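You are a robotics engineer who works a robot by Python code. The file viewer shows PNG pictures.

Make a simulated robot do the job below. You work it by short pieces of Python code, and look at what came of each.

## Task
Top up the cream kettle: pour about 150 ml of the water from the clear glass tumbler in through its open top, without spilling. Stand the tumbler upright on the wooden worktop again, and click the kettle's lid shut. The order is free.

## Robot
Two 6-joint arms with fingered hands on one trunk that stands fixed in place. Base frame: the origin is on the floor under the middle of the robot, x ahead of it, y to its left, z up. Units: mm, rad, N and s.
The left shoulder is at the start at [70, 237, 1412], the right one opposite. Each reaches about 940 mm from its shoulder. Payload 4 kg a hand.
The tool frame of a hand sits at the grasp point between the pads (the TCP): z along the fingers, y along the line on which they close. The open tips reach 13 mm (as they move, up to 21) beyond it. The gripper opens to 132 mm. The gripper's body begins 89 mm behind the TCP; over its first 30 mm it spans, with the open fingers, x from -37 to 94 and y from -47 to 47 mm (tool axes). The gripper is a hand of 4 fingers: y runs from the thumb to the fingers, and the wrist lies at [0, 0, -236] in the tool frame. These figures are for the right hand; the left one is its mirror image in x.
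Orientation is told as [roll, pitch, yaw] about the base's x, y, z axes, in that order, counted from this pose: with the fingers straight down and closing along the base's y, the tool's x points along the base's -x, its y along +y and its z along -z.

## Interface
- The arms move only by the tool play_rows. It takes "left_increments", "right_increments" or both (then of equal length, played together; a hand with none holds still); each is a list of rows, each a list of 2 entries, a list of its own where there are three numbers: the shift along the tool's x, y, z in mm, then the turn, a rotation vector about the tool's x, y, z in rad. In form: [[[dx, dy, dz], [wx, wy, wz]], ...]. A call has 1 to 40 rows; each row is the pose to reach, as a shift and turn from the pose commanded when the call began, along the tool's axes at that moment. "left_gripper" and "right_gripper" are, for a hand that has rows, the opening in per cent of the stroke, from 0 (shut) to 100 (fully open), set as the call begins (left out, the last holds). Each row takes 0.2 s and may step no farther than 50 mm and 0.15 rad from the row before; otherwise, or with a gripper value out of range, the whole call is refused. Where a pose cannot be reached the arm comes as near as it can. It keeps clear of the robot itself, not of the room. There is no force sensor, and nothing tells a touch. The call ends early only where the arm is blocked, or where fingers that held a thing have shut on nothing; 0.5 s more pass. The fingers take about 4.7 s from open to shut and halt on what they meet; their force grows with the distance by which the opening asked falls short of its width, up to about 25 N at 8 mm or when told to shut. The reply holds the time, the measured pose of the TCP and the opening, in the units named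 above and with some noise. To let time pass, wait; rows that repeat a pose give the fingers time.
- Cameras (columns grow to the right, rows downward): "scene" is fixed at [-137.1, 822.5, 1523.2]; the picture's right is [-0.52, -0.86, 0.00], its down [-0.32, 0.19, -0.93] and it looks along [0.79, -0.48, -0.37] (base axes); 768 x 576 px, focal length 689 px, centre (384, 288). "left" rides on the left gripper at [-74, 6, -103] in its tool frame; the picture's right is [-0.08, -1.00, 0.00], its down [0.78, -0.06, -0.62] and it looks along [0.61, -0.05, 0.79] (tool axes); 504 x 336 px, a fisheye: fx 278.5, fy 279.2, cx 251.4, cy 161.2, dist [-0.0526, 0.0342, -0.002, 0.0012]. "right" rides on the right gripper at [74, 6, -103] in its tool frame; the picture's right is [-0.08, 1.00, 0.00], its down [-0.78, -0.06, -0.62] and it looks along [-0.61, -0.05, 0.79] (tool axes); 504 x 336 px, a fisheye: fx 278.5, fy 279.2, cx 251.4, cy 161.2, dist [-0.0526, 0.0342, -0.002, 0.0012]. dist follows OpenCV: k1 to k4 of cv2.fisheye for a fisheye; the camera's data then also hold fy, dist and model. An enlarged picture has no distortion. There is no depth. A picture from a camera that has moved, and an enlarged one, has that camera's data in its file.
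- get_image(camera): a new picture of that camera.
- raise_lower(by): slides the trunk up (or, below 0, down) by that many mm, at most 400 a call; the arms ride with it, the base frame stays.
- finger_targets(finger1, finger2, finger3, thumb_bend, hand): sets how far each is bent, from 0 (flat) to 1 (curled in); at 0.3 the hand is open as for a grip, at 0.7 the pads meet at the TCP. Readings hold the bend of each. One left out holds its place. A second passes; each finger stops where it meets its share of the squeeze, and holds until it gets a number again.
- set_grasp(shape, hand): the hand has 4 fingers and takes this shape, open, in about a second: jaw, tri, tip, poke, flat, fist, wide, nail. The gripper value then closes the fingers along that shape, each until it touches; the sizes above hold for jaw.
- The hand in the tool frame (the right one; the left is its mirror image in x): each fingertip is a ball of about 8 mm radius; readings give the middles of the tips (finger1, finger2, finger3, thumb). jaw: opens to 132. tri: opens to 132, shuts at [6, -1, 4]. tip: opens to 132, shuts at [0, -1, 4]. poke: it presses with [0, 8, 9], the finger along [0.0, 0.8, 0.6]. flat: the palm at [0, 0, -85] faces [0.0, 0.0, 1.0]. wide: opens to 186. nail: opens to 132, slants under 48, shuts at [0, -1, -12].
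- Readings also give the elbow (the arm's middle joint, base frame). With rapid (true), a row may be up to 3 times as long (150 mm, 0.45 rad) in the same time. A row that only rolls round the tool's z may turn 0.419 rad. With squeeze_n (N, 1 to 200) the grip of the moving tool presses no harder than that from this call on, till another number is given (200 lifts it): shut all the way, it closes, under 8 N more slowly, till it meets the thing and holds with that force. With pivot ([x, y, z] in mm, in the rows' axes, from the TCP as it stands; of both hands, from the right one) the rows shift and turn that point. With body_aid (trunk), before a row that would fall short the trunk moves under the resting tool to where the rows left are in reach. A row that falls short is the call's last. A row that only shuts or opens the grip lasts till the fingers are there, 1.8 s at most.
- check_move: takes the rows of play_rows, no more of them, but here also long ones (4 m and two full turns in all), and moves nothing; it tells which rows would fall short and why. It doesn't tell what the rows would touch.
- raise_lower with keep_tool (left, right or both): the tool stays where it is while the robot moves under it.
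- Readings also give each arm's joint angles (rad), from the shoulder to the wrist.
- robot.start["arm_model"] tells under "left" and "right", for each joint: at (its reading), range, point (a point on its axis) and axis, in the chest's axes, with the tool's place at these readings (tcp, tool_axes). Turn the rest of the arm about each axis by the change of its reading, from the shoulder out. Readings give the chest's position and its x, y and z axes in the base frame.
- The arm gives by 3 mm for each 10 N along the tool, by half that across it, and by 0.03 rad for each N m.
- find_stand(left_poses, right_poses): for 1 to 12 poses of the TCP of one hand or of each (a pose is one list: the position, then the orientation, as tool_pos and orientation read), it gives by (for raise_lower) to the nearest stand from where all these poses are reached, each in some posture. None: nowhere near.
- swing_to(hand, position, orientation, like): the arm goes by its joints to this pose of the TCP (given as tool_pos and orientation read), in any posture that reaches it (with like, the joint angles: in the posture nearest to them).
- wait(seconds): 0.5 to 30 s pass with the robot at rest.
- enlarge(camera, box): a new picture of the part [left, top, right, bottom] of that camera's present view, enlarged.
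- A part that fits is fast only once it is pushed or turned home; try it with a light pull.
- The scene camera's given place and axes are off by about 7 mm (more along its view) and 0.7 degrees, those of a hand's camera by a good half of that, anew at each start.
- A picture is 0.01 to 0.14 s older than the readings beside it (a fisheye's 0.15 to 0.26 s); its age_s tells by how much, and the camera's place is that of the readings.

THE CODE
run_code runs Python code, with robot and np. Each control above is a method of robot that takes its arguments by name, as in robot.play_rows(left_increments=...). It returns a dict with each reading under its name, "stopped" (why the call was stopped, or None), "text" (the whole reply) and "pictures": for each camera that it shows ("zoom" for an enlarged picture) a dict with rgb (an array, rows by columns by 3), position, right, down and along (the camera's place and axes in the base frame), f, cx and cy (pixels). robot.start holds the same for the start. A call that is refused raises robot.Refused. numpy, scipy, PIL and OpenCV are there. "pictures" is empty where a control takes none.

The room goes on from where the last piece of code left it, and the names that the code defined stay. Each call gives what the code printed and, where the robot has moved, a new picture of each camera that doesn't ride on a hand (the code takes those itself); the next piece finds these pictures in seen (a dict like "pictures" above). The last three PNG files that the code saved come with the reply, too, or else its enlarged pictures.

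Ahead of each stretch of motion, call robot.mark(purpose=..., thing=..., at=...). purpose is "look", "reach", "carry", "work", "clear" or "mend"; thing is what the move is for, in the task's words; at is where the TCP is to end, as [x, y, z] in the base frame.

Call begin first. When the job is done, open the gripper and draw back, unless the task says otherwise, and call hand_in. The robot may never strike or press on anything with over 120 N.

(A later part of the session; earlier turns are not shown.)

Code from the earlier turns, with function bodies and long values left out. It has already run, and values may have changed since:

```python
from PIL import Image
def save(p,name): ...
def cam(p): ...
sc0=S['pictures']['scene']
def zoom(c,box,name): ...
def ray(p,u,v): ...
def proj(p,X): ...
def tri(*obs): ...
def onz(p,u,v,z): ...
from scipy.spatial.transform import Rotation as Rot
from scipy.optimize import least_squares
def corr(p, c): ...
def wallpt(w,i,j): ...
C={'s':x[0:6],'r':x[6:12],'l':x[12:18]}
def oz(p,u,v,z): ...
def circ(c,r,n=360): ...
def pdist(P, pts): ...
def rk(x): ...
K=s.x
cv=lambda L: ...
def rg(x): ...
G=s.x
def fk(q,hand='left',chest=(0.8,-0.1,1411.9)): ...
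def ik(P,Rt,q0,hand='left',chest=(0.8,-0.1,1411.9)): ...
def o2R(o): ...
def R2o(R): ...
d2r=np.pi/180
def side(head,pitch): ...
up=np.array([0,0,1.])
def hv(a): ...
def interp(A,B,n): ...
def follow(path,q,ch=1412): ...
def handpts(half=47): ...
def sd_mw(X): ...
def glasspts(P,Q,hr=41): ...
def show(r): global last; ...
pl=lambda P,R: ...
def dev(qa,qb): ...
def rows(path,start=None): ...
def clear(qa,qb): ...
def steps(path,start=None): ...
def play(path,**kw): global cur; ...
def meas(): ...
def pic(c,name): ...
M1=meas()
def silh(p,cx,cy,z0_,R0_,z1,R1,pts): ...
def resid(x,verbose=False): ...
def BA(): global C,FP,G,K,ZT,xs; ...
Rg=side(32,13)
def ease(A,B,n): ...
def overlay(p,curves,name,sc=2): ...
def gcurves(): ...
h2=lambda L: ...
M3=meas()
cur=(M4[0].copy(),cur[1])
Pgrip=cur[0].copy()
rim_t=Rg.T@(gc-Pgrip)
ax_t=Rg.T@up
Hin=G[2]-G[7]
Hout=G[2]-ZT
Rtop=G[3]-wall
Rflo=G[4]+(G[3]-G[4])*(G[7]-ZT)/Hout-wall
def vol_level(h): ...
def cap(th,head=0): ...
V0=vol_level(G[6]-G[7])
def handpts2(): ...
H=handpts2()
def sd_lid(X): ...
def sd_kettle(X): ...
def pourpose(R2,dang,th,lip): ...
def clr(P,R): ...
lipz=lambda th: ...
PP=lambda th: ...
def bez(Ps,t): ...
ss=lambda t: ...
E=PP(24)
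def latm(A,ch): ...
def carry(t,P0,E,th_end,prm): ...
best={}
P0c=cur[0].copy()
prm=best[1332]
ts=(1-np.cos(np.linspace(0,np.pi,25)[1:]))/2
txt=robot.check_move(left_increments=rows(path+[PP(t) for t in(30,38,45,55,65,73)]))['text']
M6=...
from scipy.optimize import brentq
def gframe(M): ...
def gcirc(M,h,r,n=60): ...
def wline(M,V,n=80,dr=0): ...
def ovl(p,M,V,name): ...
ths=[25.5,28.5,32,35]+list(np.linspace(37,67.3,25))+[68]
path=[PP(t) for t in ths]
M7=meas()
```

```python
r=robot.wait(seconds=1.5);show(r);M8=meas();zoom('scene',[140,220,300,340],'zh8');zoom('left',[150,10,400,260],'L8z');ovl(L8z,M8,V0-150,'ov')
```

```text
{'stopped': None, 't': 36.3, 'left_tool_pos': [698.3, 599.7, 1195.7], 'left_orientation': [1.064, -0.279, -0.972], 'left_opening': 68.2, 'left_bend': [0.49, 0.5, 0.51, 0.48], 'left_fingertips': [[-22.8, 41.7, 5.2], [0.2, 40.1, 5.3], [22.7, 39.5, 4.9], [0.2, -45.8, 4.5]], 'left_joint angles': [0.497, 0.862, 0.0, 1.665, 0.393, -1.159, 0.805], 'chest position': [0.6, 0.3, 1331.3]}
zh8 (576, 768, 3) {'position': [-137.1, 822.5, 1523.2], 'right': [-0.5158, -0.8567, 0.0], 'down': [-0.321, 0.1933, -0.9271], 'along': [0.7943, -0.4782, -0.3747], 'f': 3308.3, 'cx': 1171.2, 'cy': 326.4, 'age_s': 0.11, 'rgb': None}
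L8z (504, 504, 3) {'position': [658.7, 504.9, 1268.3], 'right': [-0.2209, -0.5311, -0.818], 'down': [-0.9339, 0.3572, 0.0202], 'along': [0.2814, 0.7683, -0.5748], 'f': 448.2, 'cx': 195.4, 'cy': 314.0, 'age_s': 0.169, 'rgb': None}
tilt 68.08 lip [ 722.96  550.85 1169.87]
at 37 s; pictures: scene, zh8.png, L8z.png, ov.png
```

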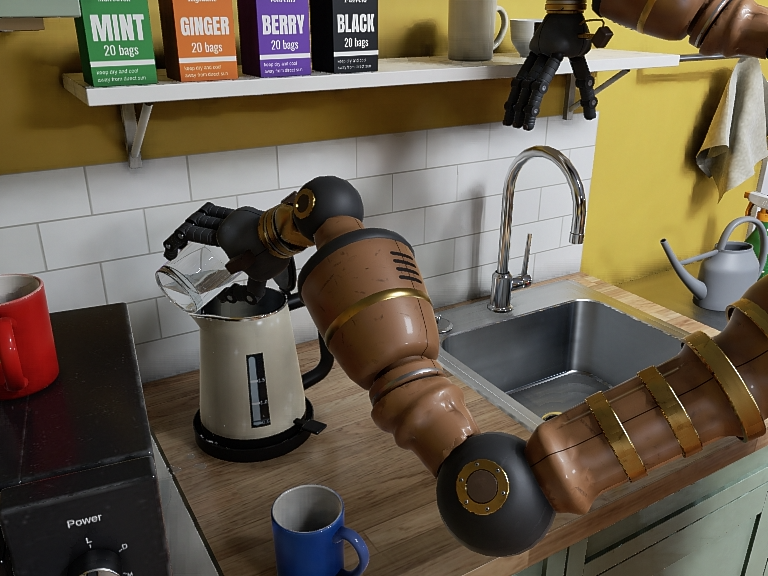

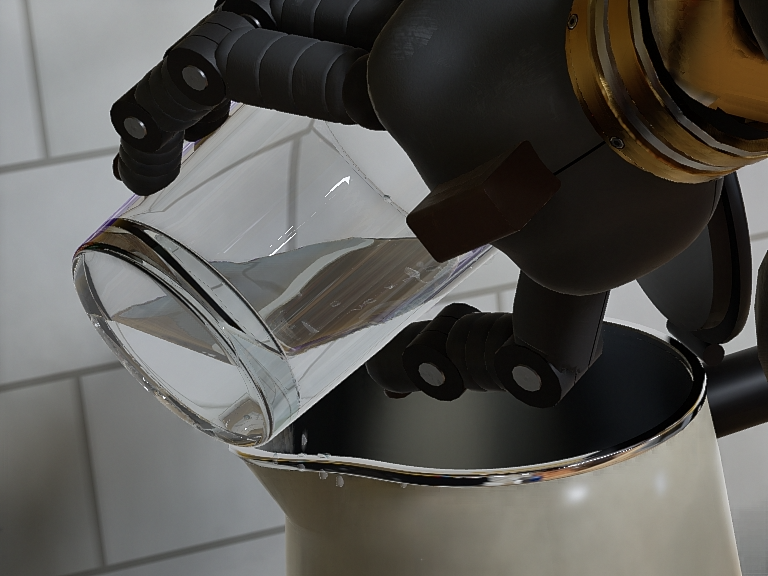

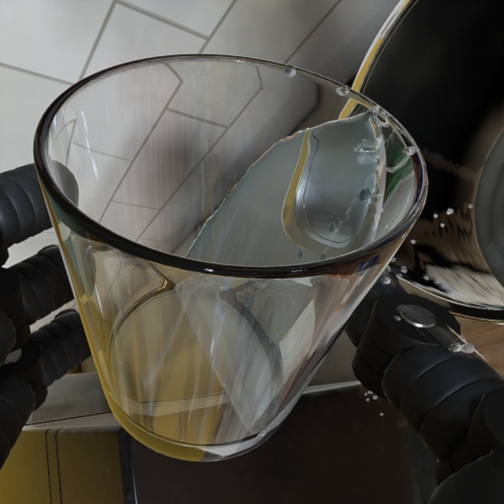

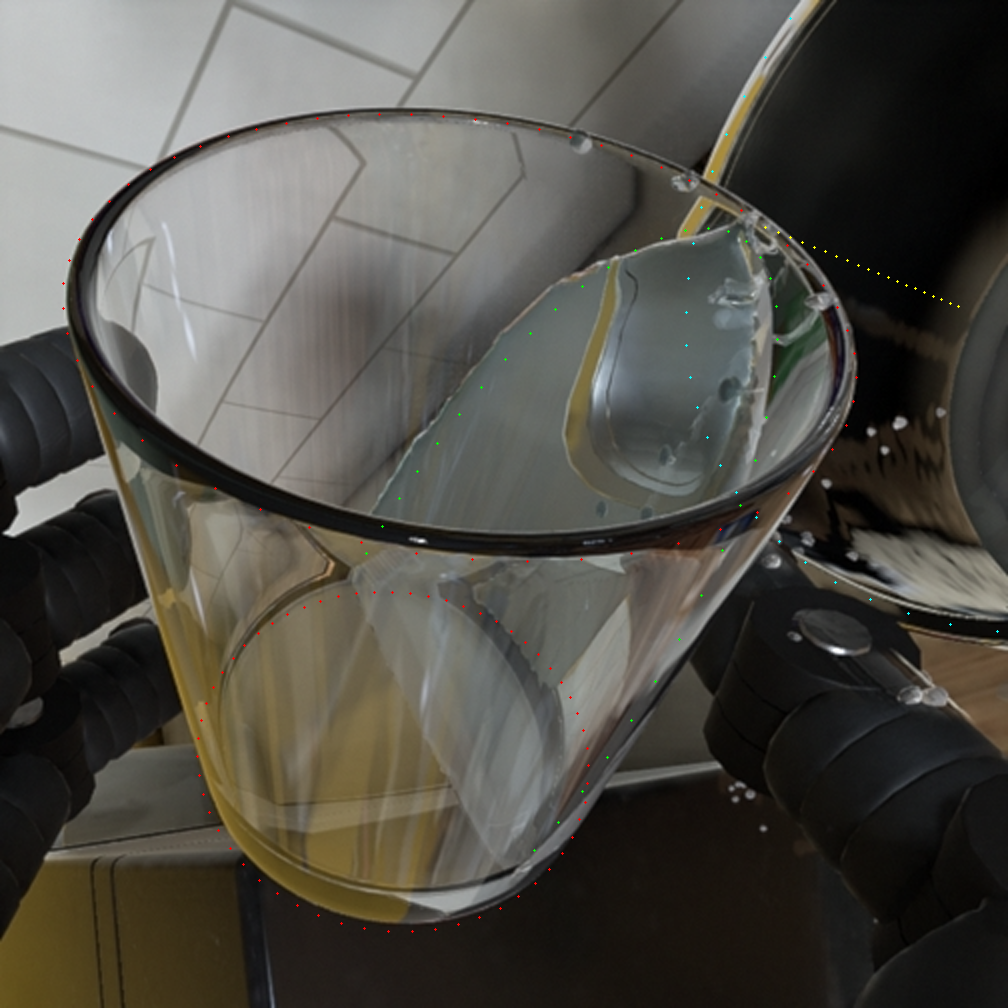

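```python
pL=corr(L8z,C['l']);pS=corr(zh8,C['s'])
rimL=h2([(66,305),(95,215),(170,155),(280,117),(400,107),(530,119),(650,156),(800,252),(850,325),(852,400),(790,488),(680,536),(540,555),(400,548),(260,508),(140,440)])
botL=h2([(260,865),(320,905),(400,923),(480,908)])
botS=[(72,262),(80,305),(120,365),(180,420),(240,446)]
silS=[(110,222),(200,145),(300,418),(350,375),(440,296)]
rim0,ax0=rim_t.copy(),ax_t.copy()
def rr(x):
    global rim_t,ax_t
    rim_t=rim0+x[:3];ax_t=Rot.from_rotvec([0,x[3],x[4]]).apply(ax0);Ms=(M8[0]+x[5:8],M8[1])
    c,a,_,_,_=gframe(Ms);sil=[]
    for u,v in silS:
        o,d=ray(pS,u,v);X=o+(np.linspace(-100,100,401)+(c-o)@d)[:,None]*d-c;h=-X@a;sil.append((np.linalg.norm(X+h[:,None]*a,axis=1)-(G[3]+(G[4]-G[3])*h/Hout)).min())
    return np.r_[pdist(proj(pL,gcirc(M8,0,G[3],200)),rimL)/1.5,pdist(proj(pL,gcirc(M8,Hout,G[5],200)),botL)/1.5,pdist(proj(pS,gcirc(Ms,Hout,G[5],200)),botS)/2.5,np.array(sil)/.7,x[5:8]/2]
s=least_squares(rr,np.zeros(8));rr(s.x);print(s.x[:3],s.x[3:5]/d2r,s.x[5:],s.fun.round(1));th=gframe(M8)[4];print('tilt',th,'cap',cap(th))
wl=h2([(375,510),(415,440),(470,373),(520,314),(580,271),(650,245),(770,330),(768,410),(755,470)])
wS=[(215,262),(270,255),(330,241),(390,238),(290,355),(340,338),(400,316)]
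for V in(40,45,50,55,60):
    W=wline(M8,V,600);W2=W+s.x[5:8]
    print(V,np.mean([np.linalg.norm(proj(pL,W)-q,axis=1).min() for q in wl]).round(1),np.mean([np.linalg.norm(proj(pS,W2)-q,axis=1).min() for q in wS]).round(1))
zoom('scene',[100,280,340,480],'zsp');pic('left','L8')
```

```text
[-0.33  0.05  0.4 ] [-0.59 -0.55] [ 0.76 -2.43 -0.81] [ 0.7  0.2 -0.3 -0.6 -0.2 -0.3  0.6  0.9 -0.2 -0.  -0.8  0.4  0.9 -0.1 -0.1 -0.9  0.4 -0.1 -0.4  0.3 -0.4  0.3  0.8  0.5 -1.7 -0.6 -3.  -0.4 -0.6
 -1.6  0.4 -1.2 -0.4]
tilt 67.34886037440947 cap 49.60877148880078
40 10.6 17.5
45 5.1 13.0
50 4.3 8.8
55 5.6 5.7
60 8.9 4.2
zsp (576, 768, 3) {'position': [-137.1, 822.5, 1523.2], 'right': [-0.5158, -0.8567, 0.0], 'down': [-0.321, 0.1933, -0.9271], 'along': [0.7943, -0.4782, -0.3747], 'f': 1985.0, 'cx': 856.3, 'cy': 23.0, 'age_s': 0.074, 'rgb': None}
at 39 s; pictures: zsp.png, L8.png
```

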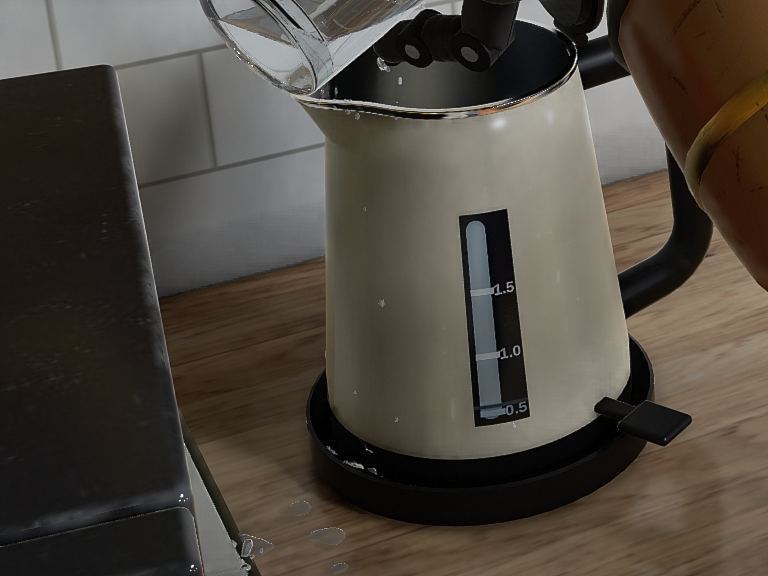

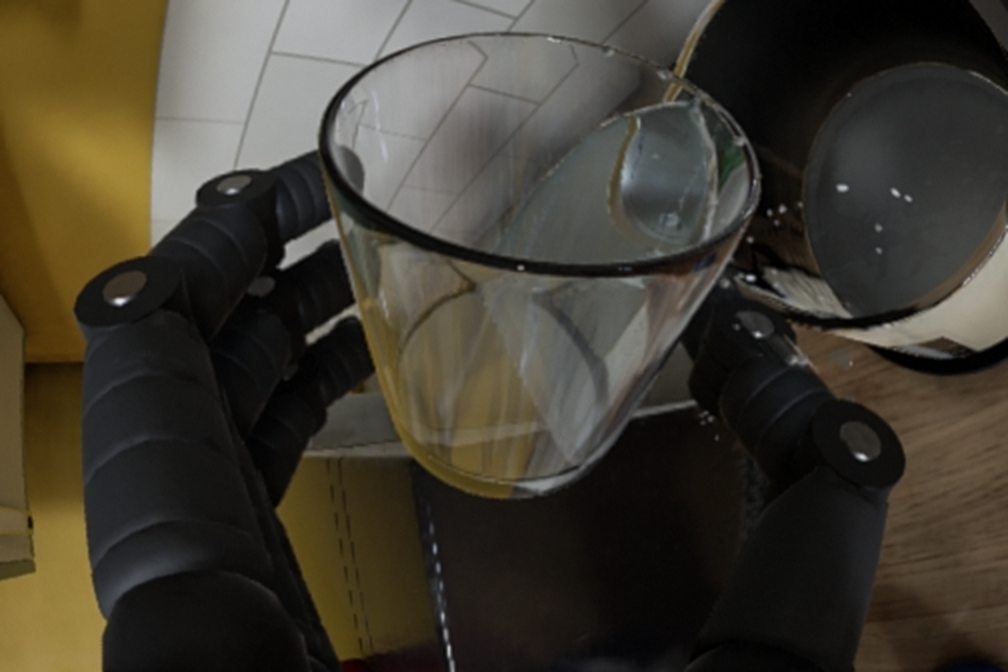

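```python
zoom('scene',[130,420,290,540],'zsp2')
sc1=robot.get_image(camera='scene')['pictures']['scene']
Image.fromarray(sc1['rgb'][280:576,0:400].astype('uint8')).resize((1200,888),Image.LANCZOS).save('big.png')
zoom('scene',[225,345,300,435],'gauge1')
```

```text
zsp2 (576, 768, 3) {'position': [-137.1, 822.5, 1523.2], 'right': [-0.5158, -0.8567, 0.0], 'down': [-0.321, 0.1933, -0.9271], 'along': [0.7943, -0.4782, -0.3747], 'f': 3308.3, 'cx': 1219.2, 'cy': -633.6, 'age_s': 0.106, 'rgb': None}
gauge1 (576, 768, 3) {'position': [-137.1, 822.5, 1523.2], 'right': [-0.5158, -0.8567, 0.0], 'down': [-0.321, 0.1933, -0.9271], 'along': [0.7943, -0.4782, -0.3747], 'f': 4411.1, 'cx': 1161.6, 'cy': -364.8, 'age_s': 0.096, 'rgb': None}
at 42 s; pictures: zsp2.png, big.png, gauge1.png
```

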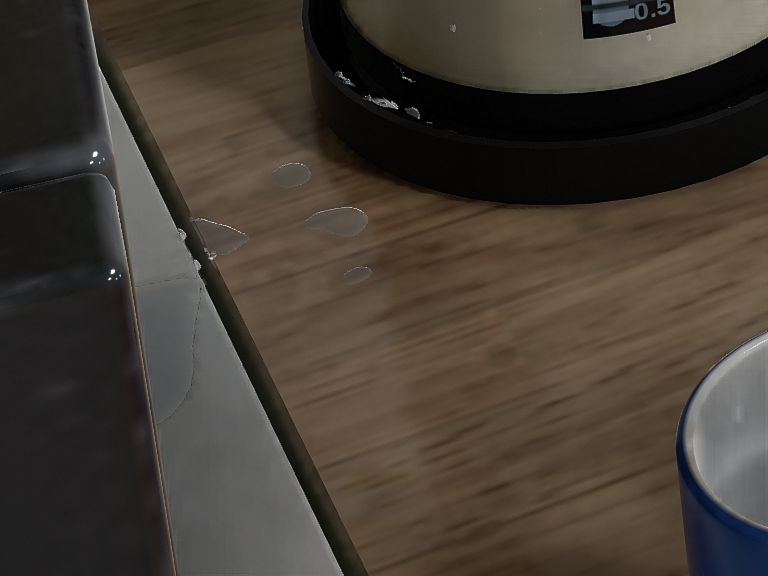

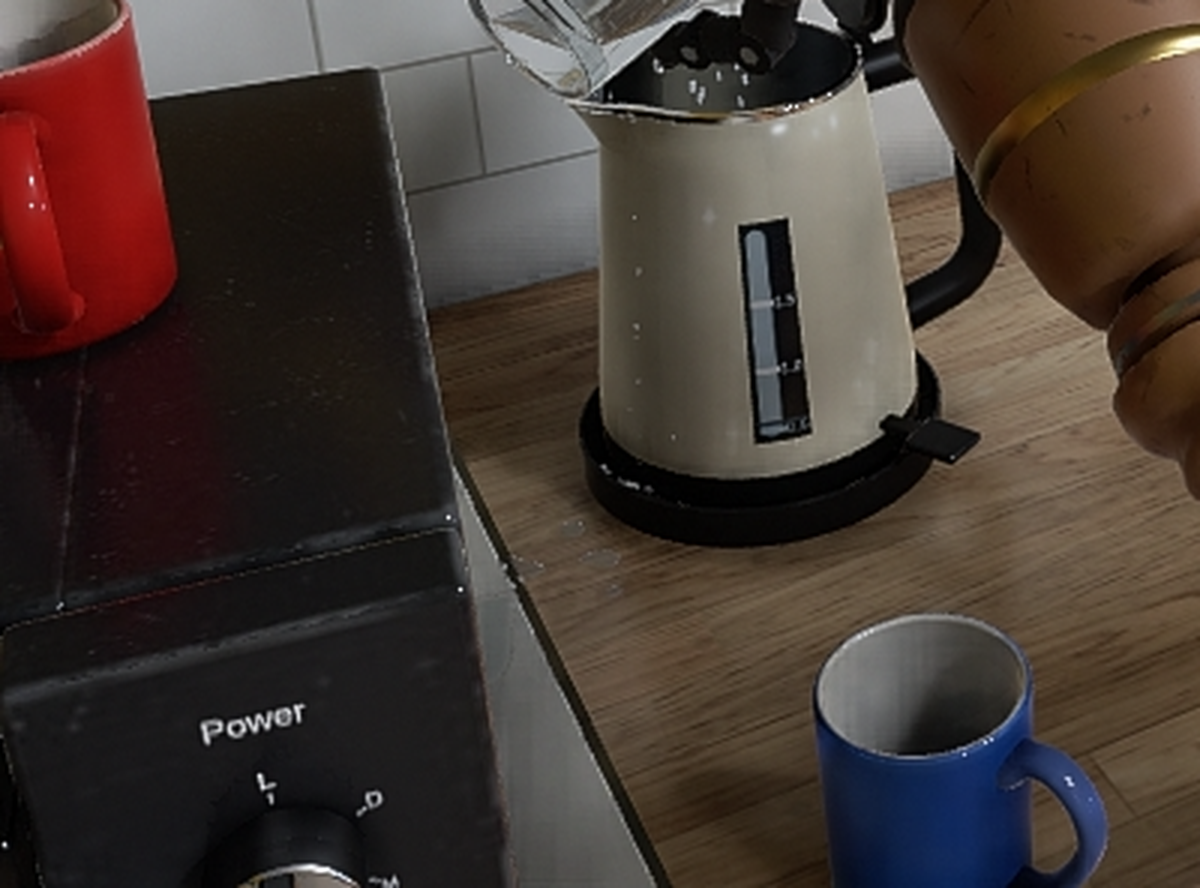

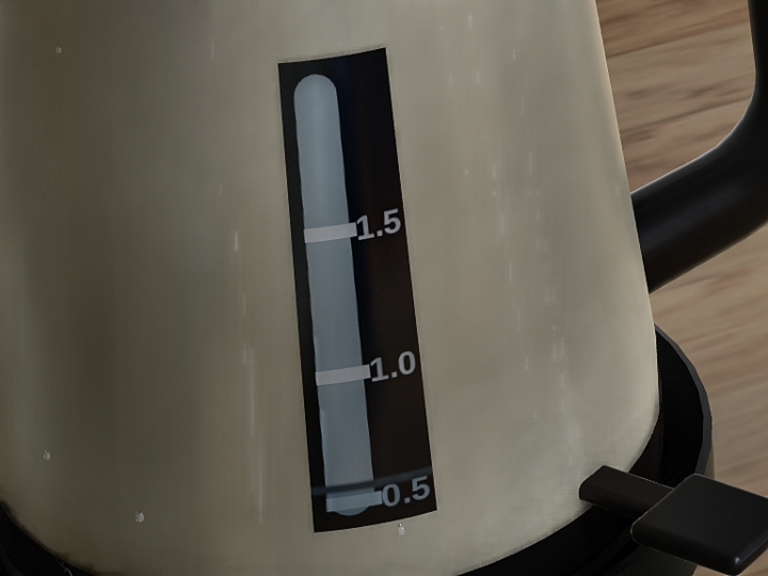

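```python
rimf,axf=rim_t.copy(),ax_t.copy();rim_t,ax_t=rim0.copy(),ax0.copy()
robot.mark(purpose='work',thing='end the pour',at=E[0].round().tolist())
play([PP(t) for t in(63,55,47,39,32,27,24)])
M9=meas();rim_t,ax_t=rimf,axf
zoom('left',[140,0,460,280],'L9z');ovl(L9z,M9,48,'ov');zoom('scene',[100,280,360,540],'zsp3')
```

```text
{'stopped': None, 't': 44.0, 'left_tool_pos': [697.7, 600.3, 1198.5], 'left_orientation': [0.781, -1.019, -0.786], 'left_opening': 68.2, 'left_bend': [0.49, 0.5, 0.51, 0.48], 'left_fingertips': [[-22.8, 41.7, 5.2], [0.2, 40.4, 4.4], [22.7, 39.5, 4.9], [0.2, -45.8, 4.5]], 'left_joint angles': [0.325, 1.11, 0.0, 1.576, 0.997, -0.712, 1.278], 'chest position': [0.2, 0.4, 1331.3]}
err [ 0.09 -1.05 -1.11] [ 0.02 -0.04  0.16]
L9z (504, 504, 3) {'position': [629.5, 571.5, 1302.0], 'right': [-0.05, -0.9521, -0.3017], 'down': [-0.8667, 0.1915, -0.4606], 'along': [0.4963, 0.2386, -0.8347], 'f': 307.5, 'cx': 152.0, 'cy': 295.5, 'age_s': 0.156, 'rgb': None}
tilt 23.28 lip [ 723.45  548.62 1218.5 ]
zsp3 (576, 768, 3) {'position': [-137.1, 822.5, 1523.2], 'right': [-0.5158, -0.8567, 0.0], 'down': [-0.321, 0.1933, -0.9271], 'along': [0.7943, -0.4782, -0.3747], 'f': 1526.9, 'cx': 725.2, 'cy': 17.7, 'age_s': 0.054, 'rgb': None}
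at 44 s; pictures: scene, L9z.png, ov.png, zsp3.png
```

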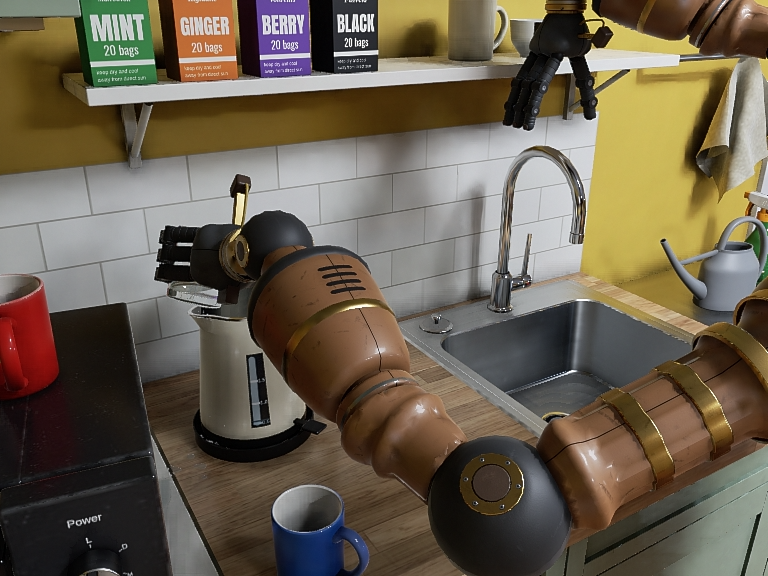

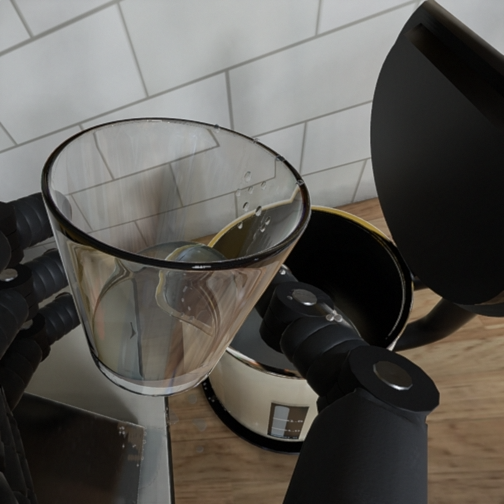

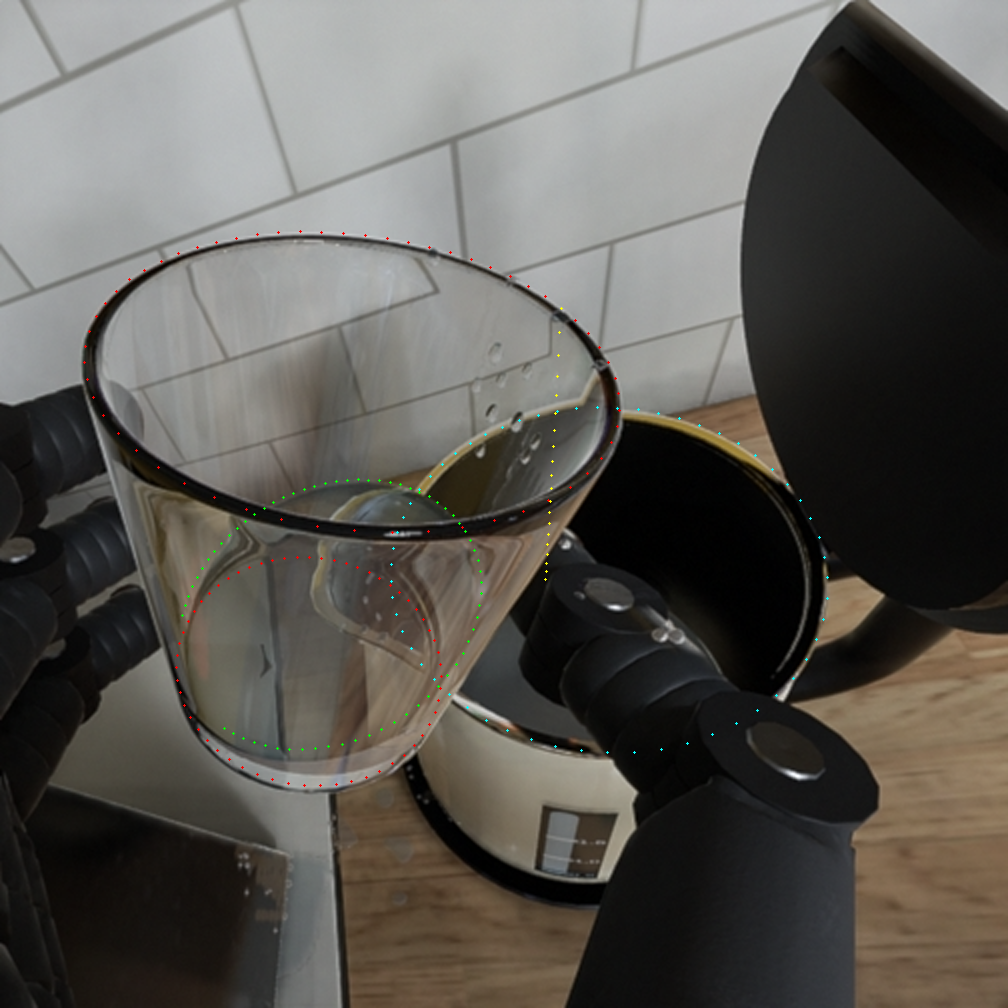

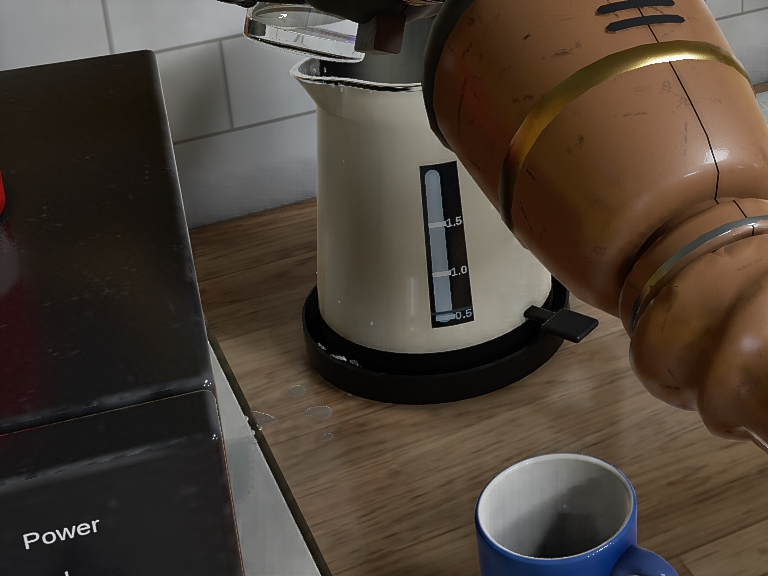

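```python
rim_t,ax_t=rim0.copy(),ax0.copy()
zoom('left',[200,230,310,336],'pud')
def resample(A,n,w=150,prof=None):
    d=np.r_[0,np.cumsum([np.hypot(np.linalg.norm(b[0]-a[0]),w*Rot.from_matrix(b[1]@a[1].T).magnitude()) for a,b in zip(A,A[1:])])]
    u=(1-np.cos(np.linspace(0,np.pi,n+1)[1:]))/2 if prof is None else prof
    out=[]
    for s_ in u*d[-1]:
        i=min(np.searchsorted(d,s_,side='right')-1,len(A)-2);t=(s_-d[i])/(d[i+1]-d[i]+1e-12);a,b=A[i],A[i+1]
        out.append((a[0]+(b[0]-a[0])*t,Rot.from_rotvec(Rot.from_matrix(b[1]@a[1].T).as_rotvec()*t).as_matrix()@a[1]))
    return out
Pset=Pgrip+[0,1,-0.6]
dense=[carry(t,P0c,E,24,prm) for t in np.linspace(1,0,40)]+[(bez([P0c,P0c+[-1,-3,-25],Pset+[0,0,25],Pset],t),Rg) for t in np.linspace(0,1,12)[1:]]
path=resample(dense,24);print(steps(path))
txt=robot.check_move(left_increments=rows(path))['text'];print(txt)
if txt.startswith('every'):
    robot.mark(purpose='carry',thing='clear glass tumbler',at=Pset.round().tolist())
    play(path);M10=meas();pic('left','L10');zoom('scene',[270,360,450,520],'zh10')
```

```text
pud (504, 504, 3) {'position': [629.9, 571.3, 1301.8], 'right': [-0.0503, -0.9516, -0.3032], 'down': [-0.8671, 0.1923, -0.4595], 'along': [0.4955, 0.2399, -0.8348], 'f': 1005.0, 'cx': 235.6, 'cy': -253.9, 'age_s': 0.17, 'rgb': None}
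(np.float64(27.050403839379833), 0.12376982545448617)
every row is in reach
left fingertips at the last pose, as now bent (base frame): [[545.0, 526.0, 980.0], [542.0, 523.0, 957.0], [538.0, 518.0, 935.0], [587.0, 448.0, 958.0]]
{'stopped': None, 't': 50.8, 'left_tool_pos': [559.1, 484.2, 959.7], 'left_orientation': [0.007, -1.34, 0.556], 'left_opening': 68.2, 'left_bend': [0.49, 0.5, 0.51, 0.48], 'left_fingertips': [[-22.8, 41.7, 5.2], [0.2, 40.4, 4.4], [22.7, 39.5, 4.9], [0.2, -45.8, 4.5]], 'left_joint angles': [-0.246, 0.487, 0.0, 1.929, -0.689, -0.784, 2.791], 'chest position': [0.4, 0.2, 1331.3]}
err [ 0.9 -0.9  0.2] [-0.04  0.24  0.25]
zh10 (576, 768, 3) {'position': [-137.1, 822.5, 1523.2], 'right': [-0.5158, -0.8567, 0.0], 'down': [-0.321, 0.1933, -0.9271], 'along': [0.7943, -0.4782, -0.3747], 'f': 2481.2, 'cx': 470.4, 'cy': -259.2, 'age_s': 0.11, 'rgb': None}
at 51 s; pictures: scene, pud.png, L10.png, zh10.png
```

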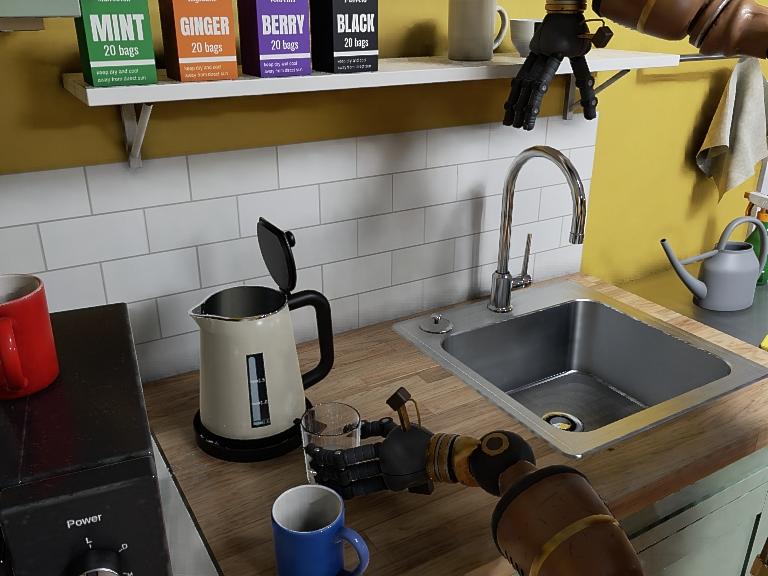

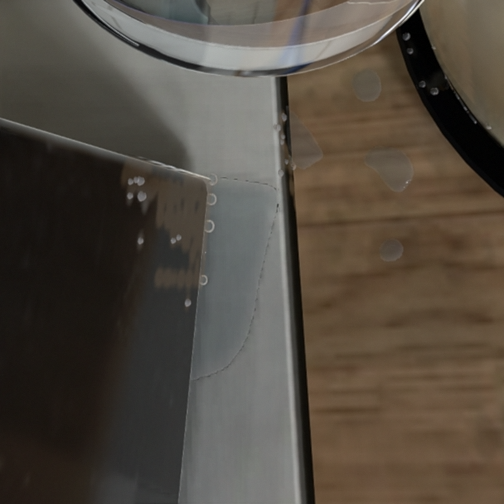

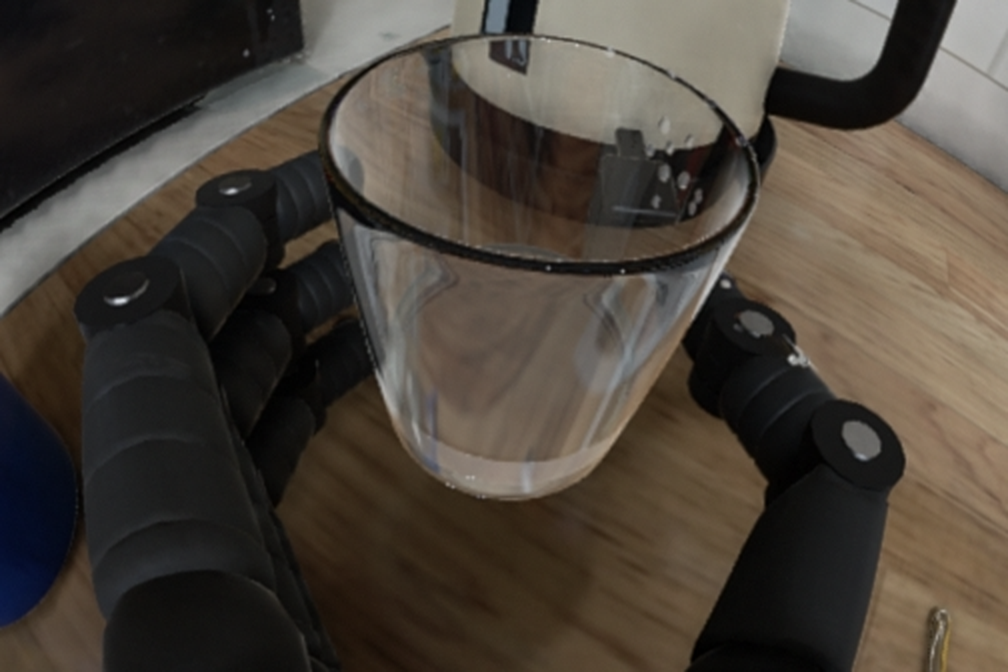

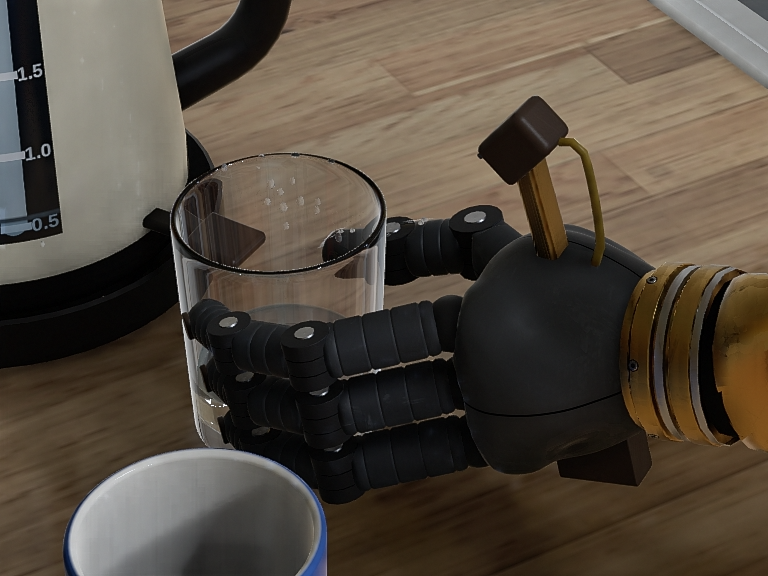

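```python
def onx(p,u,v,x):
    o,d=ray(p,u,v);return o+d*(x-o[0])/d[0]
hinge=np.array([728,474.9,1124.4]);phi0=81
def lidc(X,phi):
    X=np.atleast_2d(X)-hinge;e=np.array([0,np.cos(phi*d2r),np.sin(phi*d2r)]);n=np.array([0,-np.sin(phi*d2r),np.cos(phi*d2r)]);return np.stack([X[:,0],X@e,X@n],1)
pk=corr(L1k,C['l']);zkc=corr(zk,C['s']);scc=corr(sc0,C['s'])
for nm,X in(('stem base',onx(pk,378,37,728)),('knob top',onx(pk,420,36,728)),('knob mid',tri((pk,409,37),(zkc,518,150))[0]),('corner n',FP['lidn']),('corner f',FP['lidf']),('plug corner n',onx(zkc,461,138,693)),('plug corner f',onx(zkc,374,77,762))):print(nm,X,lidc(X,phi0))
# flange outline for the opening angle
def lidcurve(phi,n,R=60,rc=61.3):
    t=np.linspace(0,2*np.pi,200);e=np.array([0,np.cos(phi*d2r),np.sin(phi*d2r)]);nn=np.array([0,-np.sin(phi*d2r),np.cos(phi*d2r)])
    return hinge+np.outer(R*np.cos(t),[1,0,0])+np.outer(np.minimum(rc+R*np.sin(t),105),e)+n*nn
overlay(zkc,[(lidcurve(phi0,3),(255,0,0)),(lidcurve(phi0,-2),(0,255,0)),(circ(K[:3],K[3],90),(0,255,255))],'ov',1)
# shelf front edge
b=onx(scc,63,75,945.3);print('shelf back top',b,'front',oz(scc,87,89,b[2]),oz(scc,679,55,b[2]))
```

```text
stem base [ 728.    475.7  1198.79] [[ 0.   73.6  10.85]]
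knob top [ 728.    459.36 1201.61] [[ 0.   73.83 27.42]]
knob mid [ 727.1  463.1 1201.1] [[-0.9  73.91 23.65]]
corner n [ 686.92  488.05 1228.82] [[-41.08 105.19   3.35]]
corner f [ 767.24  488.89 1228.17] [[ 39.24 104.68   2.42]]
plug corner n [ 693.    495.65 1221.05] [[-35.    98.7   -5.37]]
plug corner f [ 762.    496.5  1221.72] [[34.   99.5  -6.11]]
shelf back top [ 945.3   695.23 1416.51] front [ 763.93  693.61 1416.51] [ 748.52 -347.63 1416.51]
at 51 s; pictures: ov.png
```

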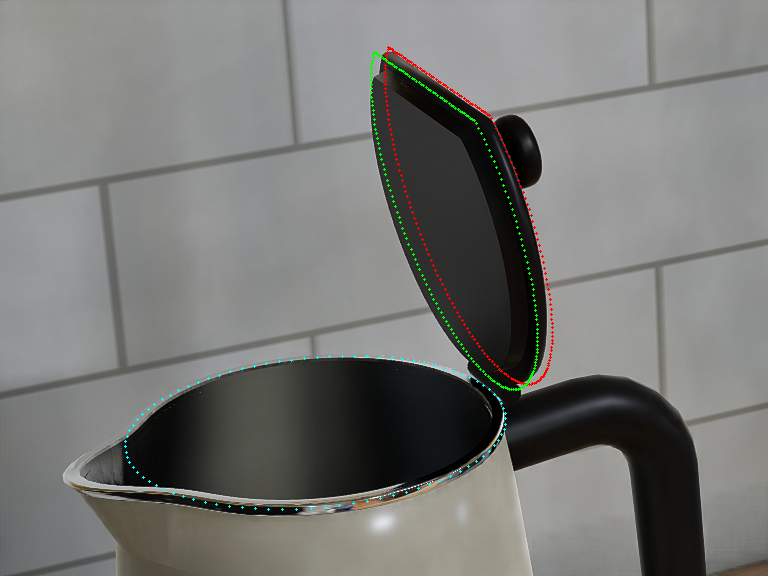

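```python
def toolpl(p,M,u,v,xt):
    o,d=ray(corr(p,C['s']),u,v);o=M[1].T@(o-M[0]);d=M[1].T@d;return o+d*(xt-o[0])/d[0]
dip=[toolpl(zh3,M3,226,341,-34.5),toolpl(zh1,M1,137,331,-34.5)];pip=[toolpl(zh3,M3,310,341,-35.5),toolpl(zh1,M1,254,321,-35.5)]
print(dip,pip)
w=1/3;DIP=(dip[0]*(1-w)+dip[1]*w)[1:];PIP=(pip[0]*(1-w)+pip[1]*w)[1:];TIP=np.array([63.3,5.5])
L=[]
for xx,s_ in((23,1),(0,1),(-23,1),(0,-1)):
    for (y,z),r in((TIP,9),((TIP+DIP)/2,10),(DIP,11),((DIP+PIP)/2,11),(PIP,12.5),((PIP+[32,-88])/2,12)): L.append((xx,s_*y,z,r))
H2=np.r_[np.array(L),H[28:]]
dome=lambda rho:3+8*(1-np.minimum(rho/58,1)**2)
def sd_lid2(X,phi):
    c=lidc(X,phi);rho=np.hypot(c[:,0],c[:,1]-61)
    lat=np.maximum(rho-58,c[:,1]-105);ver=np.maximum(c[:,2]-dome(rho),-7-c[:,2])
    a=np.where((lat<0)&(ver<0),np.maximum(lat,ver),np.hypot(np.maximum(lat,0),np.maximum(ver,0)))
    b=np.hypot(np.maximum(np.hypot(c[:,0],c[:,1]-74)-14,0),np.maximum(np.abs(c[:,2]-18)-10,0))
    return a,b
def sd_handle(X): return np.sqrt((X[:,0]-728)**2+np.maximum(np.abs(X[:,1]-440)-35,0)**2+np.maximum(X[:,2]-1108,0)**2)-14
Rl=side(28,35);tip3=np.array([23,63.3,5.5])
def lidpose(phi,gap=0,r=88,x=-32):
    e=np.array([0,np.cos(phi*d2r),np.sin(phi*d2r)]);nn=np.array([0,-np.sin(phi*d2r),np.cos(phi*d2r)])
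    return hinge+[x,0,0]+r*e+(dome(np.hypot(x,r-61))+9+gap)*nn-Rl@tip3,Rl
pl_=[]
for phi in(92,81,70,55,40,25,10,0):
    A=lidpose(phi);pl_.append(A);X=A[0]+H2[:,:3]@A[1].T;a,b=sd_lid2(X,min(phi,81));a-=H2[:,3];b-=H2[:,3]
    print(phi,A[0].round(),'tip',a[0].round(1),'others',a[1:].min().round(1),a[1:].argmin()+1,'knob',b.min().round(1),'kettle',(sd_kettle(X)-H2[:,3]).min().round(1),'handle',(sd_handle(X)-H2[:,3]).min().round(1),'cam',X[-5].round())
A1=lidpose(93)
dense=[(bez([cur[0],cur[0]+[0,0,170],A1[0]+[-110,15,10],A1[0]],t),side(32-4*ss(t),13+22*ss((t-.15)/.85))) for t in np.linspace(0,1,50)]
pathU=resample(dense,15);print(steps(pathU))
def sd_glass(X): return np.hypot(np.maximum(np.hypot(X[:,0]-565.3,X[:,1]-486)-np.interp(X[:,2],[911,1001],[35.2,39.8]),0),np.maximum(X[:,2]-1001,0))
o=follow(pathU+pl_,last['left_joint angles'],1332)
for A,b in zip(pathU,o):
    X=A[0]+H2[:,:3]@A[1].T;print(A[0].round(),[round((v-H2[:,3]).min()) for v in(sd_glass(X),*sd_lid2(X,81),sd_kettle(X),sd_handle(X))],b[:8])
print(o[len(pathU):,:8])
```

```text
[array([-34.5 ,  70.24, -22.23]), array([-34.5 ,  74.92, -21.53])] [array([-35.5 ,  66.58, -54.46]), array([-35.5 ,  65.49, -53.69])]
92 [ 733.  404. 1234.] tip 16.0 others 14.3 6 knob 10.8 kettle 84.2 handle 85.6 cam [ 687.  395. 1368.]
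81 [ 733.  421. 1236.] tip 0.0 others -0.8 6 knob 11.9 kettle 83.0 handle 87.5 cam [ 687.  412. 1370.]
70 [ 733.  438. 1235.] tip 0.0 others 3.0 6 knob 11.9 kettle 81.0 handle 87.3 cam [ 687.  429. 1369.]
55 [ 733.  461. 1228.] tip 0.0 others 7.7 6 knob 11.9 kettle 74.1 handle 86.3 cam [ 687.  452. 1362.]
40 [ 733.  480. 1215.] tip -0.0 others 8.7 1 knob 11.9 kettle 61.6 handle 84.4 cam [ 687.  471. 1349.]
25 [ 733.  496. 1198.] tip 0.0 others 9.2 1 knob 11.4 kettle 44.4 handle 72.2 cam [ 687.  487. 1332.]
10 [ 733.  507. 1177.] tip -0.0 others 9.2 1 knob 8.8 kettle 23.8 handle 53.8 cam [ 687.  498. 1311.]
0 [ 733.  511. 1162.] tip 0.0 others 8.8 1 knob 7.1 kettle 8.7 handle 41.3 cam [ 687.  502. 1296.]
(np.float64(39.08620797898651), 0.07299653637491899)
[558. 485. 964.] [14, 196, 251, 78, 109] [-0.25  0.5   0.    1.94 -0.69 -0.78  2.8   0.  ]
[558. 485. 976.] [13, 186, 240, 79, 108] [-0.25  0.52  0.    1.97 -0.65 -0.81  2.78  0.  ]
[559. 484. 996.] [13, 169, 223, 82, 108] [-0.24  0.55  0.    2.02 -0.6  -0.86  2.75  0.  ]
[ 561.  482. 1023.] [13, 147, 200, 85, 106] [-0.23  0.6   0.    2.07 -0.53 -0.93  2.71  0.  ]
[ 566.  478. 1055.] [25, 123, 173, 88, 101] [-0.19  0.64  0.    2.14 -0.45 -1.01  2.66  0.  ]
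[ 574.  471. 1090.] [57, 100, 144, 92, 94] [-0.12  0.68  0.    2.19 -0.34 -1.11  2.58  0.  ]
[ 586.  462. 1126.] [92, 83, 117, 96, 84] [-0.    0.68  0.    2.23 -0.21 -1.24  2.46  0.  ]
[ 602.  451. 1160.] [126, 78, 95, 94, 80] [ 0.16  0.63  0.    2.22 -0.1  -1.38  2.31  0.  ]
[ 623.  439. 1189.] [155, 59, 83, 89, 84] [ 0.34  0.54  0.    2.18 -0.05 -1.52  2.16  0.  ]
[ 647.  427. 1211.] [178, 40, 80, 87, 92] [ 0.5   0.43  0.    2.09 -0.05 -1.63  2.03  0.  ]
[ 673.  417. 1225.] [196, 24, 59, 88, 100] [ 0.62  0.35  0.    1.99 -0.09 -1.68  1.95  0.  ]
[ 698.  410. 1232.] [208, 15, 40, 88, 99] [ 0.71  0.29  0.    1.88 -0.12 -1.69  1.91  0.  ]
[ 717.  405. 1234.] [216, 16, 24, 86, 92] [ 0.76  0.25  0.    1.81 -0.15 -1.67  1.89  0.  ]
[ 729.  403. 1234.] [220, 16, 15, 85, 87] [ 0.78  0.23  0.    1.76 -0.16 -1.64  1.88  0.  ]
[ 733.  403. 1233.] [222, 16, 11, 84, 85] [ 0.79  0.23  0.    1.74 -0.17 -1.63  1.88  0.  ]
[[ 0.79  0.23  0.    1.74 -0.16 -1.63  1.88  0.  ]
 [ 0.79  0.28  0.    1.73 -0.11 -1.63  1.89  0.  ]
 [ 0.79  0.33  0.    1.71 -0.07 -1.61  1.9   0.  ]
 [ 0.77  0.39  0.    1.69 -0.   -1.58  1.92  0.  ]
 [ 0.74  0.45  0.    1.67  0.05 -1.53  1.93  0.  ]
 [ 0.71  0.49  0.    1.65  0.08 -1.48  1.95  0.  ]
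 [ 0.67  0.51  0.    1.64  0.11 -1.42  1.96  0.  ]
 [ 0.64  0.52  0.    1.63  0.11 -1.39  1.98  0.  ]]
at 51 s; pictures: none, as the robot has not moved
```

```python
txt=robot.check_move(left_increments=rows(pathU+pl_))['text'];print(txt)
if txt.startswith('every'):
    robot.mark(purpose='clear',thing='clear glass tumbler',at=pathU[4][0].round().tolist())
    play([cur],left_gripper=84)
    zoom('left',[150,20,390,260],'L11z');zoom('scene',[272,390,400,500],'zg11')
    if last['left_opening']>104:
        robot.mark(purpose='reach',thing="kettle's lid",at=A1[0].round().tolist())
        play(pathU);M12=meas();pic('left','L12');zoom('scene',[180,130,420,340],'zh12');zoom('scene',[272,390,400,500],'zg12')
```

```text
every row is in reach
left fingertips at the last pose, as now bent (base frame): [[730.0, 556.0, 1177.0], [719.0, 549.0, 1158.0], [708.0, 541.0, 1140.0], [759.0, 472.0, 1159.0]]
{'stopped': None, 't': 52.4, 'left_tool_pos': [560.0, 486.1, 960.3], 'left_orientation': [0.008, -1.343, 0.558], 'left_opening': 111.1, 'left_bend': [0.37, 0.36, 0.36, 0.36], 'left_fingertips': [[-22.8, 63.5, 6.0], [-0.2, 63.0, 5.8], [22.8, 64.7, 5.5], [-0.3, -65.2, 4.0]], 'left_joint angles': [-0.244, 0.487, 0.0, 1.927, -0.689, -0.784, 2.793], 'chest position': [-0.6, 1.1, 1331.9]}
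err [1.8 1.  0.8] [0.06 0.1  0.42]
L11z (504, 504, 3) {'position': [486.0, 446.8, 1055.6], 'right': [0.5463, -0.8344, 0.0741], 'down': [-0.6269, -0.4659, -0.6245], 'along': [0.5556, 0.2946, -0.7775], 'f': 481.1, 'cx': 206.1, 'cy': 303.5, 'age_s': 0.183, 'rgb': None}
zg11 (576, 768, 3) {'position': [-137.1, 822.5, 1523.2], 'right': [-0.5158, -0.8567, 0.0], 'down': [-0.321, 0.1933, -0.9271], 'along': [0.7943, -0.4782, -0.3747], 'f': 3609.1, 'cx': 635.3, 'cy': -534.1, 'age_s': 0.111, 'rgb': None}
{'stopped': None, 't': 55.7, 'left_tool_pos': [734.8, 402.4, 1234.1], 'left_orientation': [0.007, -0.962, 0.486], 'left_opening': 111.4, 'left_bend': [0.37, 0.36, 0.36, 0.36], 'left_fingertips': [[-22.8, 63.5, 6.0], [-0.1, 64.4, 6.0], [22.8, 64.7, 5.5], [-0.3, -66.1, 4.4]], 'left_joint angles': [0.791, 0.223, 0.0, 1.74, -0.178, -1.635, 1.878], 'chest position': [-0.4, 1.1, 1331.9]}
err [ 1.41 -0.27  0.65] [0.26 0.   0.17]
zh12 (576, 768, 3) {'position': [-137.1, 822.5, 1523.2], 'right': [-0.5158, -0.8567, 0.0], 'down': [-0.321, 0.1933, -0.9271], 'along': [0.7943, -0.4782, -0.3747], 'f': 1890.5, 'cx': 614.4, 'cy': 433.4, 'age_s': 0.063, 'rgb': None}
zg12 (576, 768, 3) {'position': [-137.1, 822.5, 1523.2], 'right': [-0.5158, -0.8567, 0.0], 'down': [-0.321, 0.1933, -0.9271], 'along': [0.7943, -0.4782, -0.3747], 'f': 3609.1, 'cx': 635.3, 'cy': -534.1, 'age_s': 0.063, 'rgb': None}
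at 56 s; pictures: scene, L12.png, zh12.png, zg12.png
```

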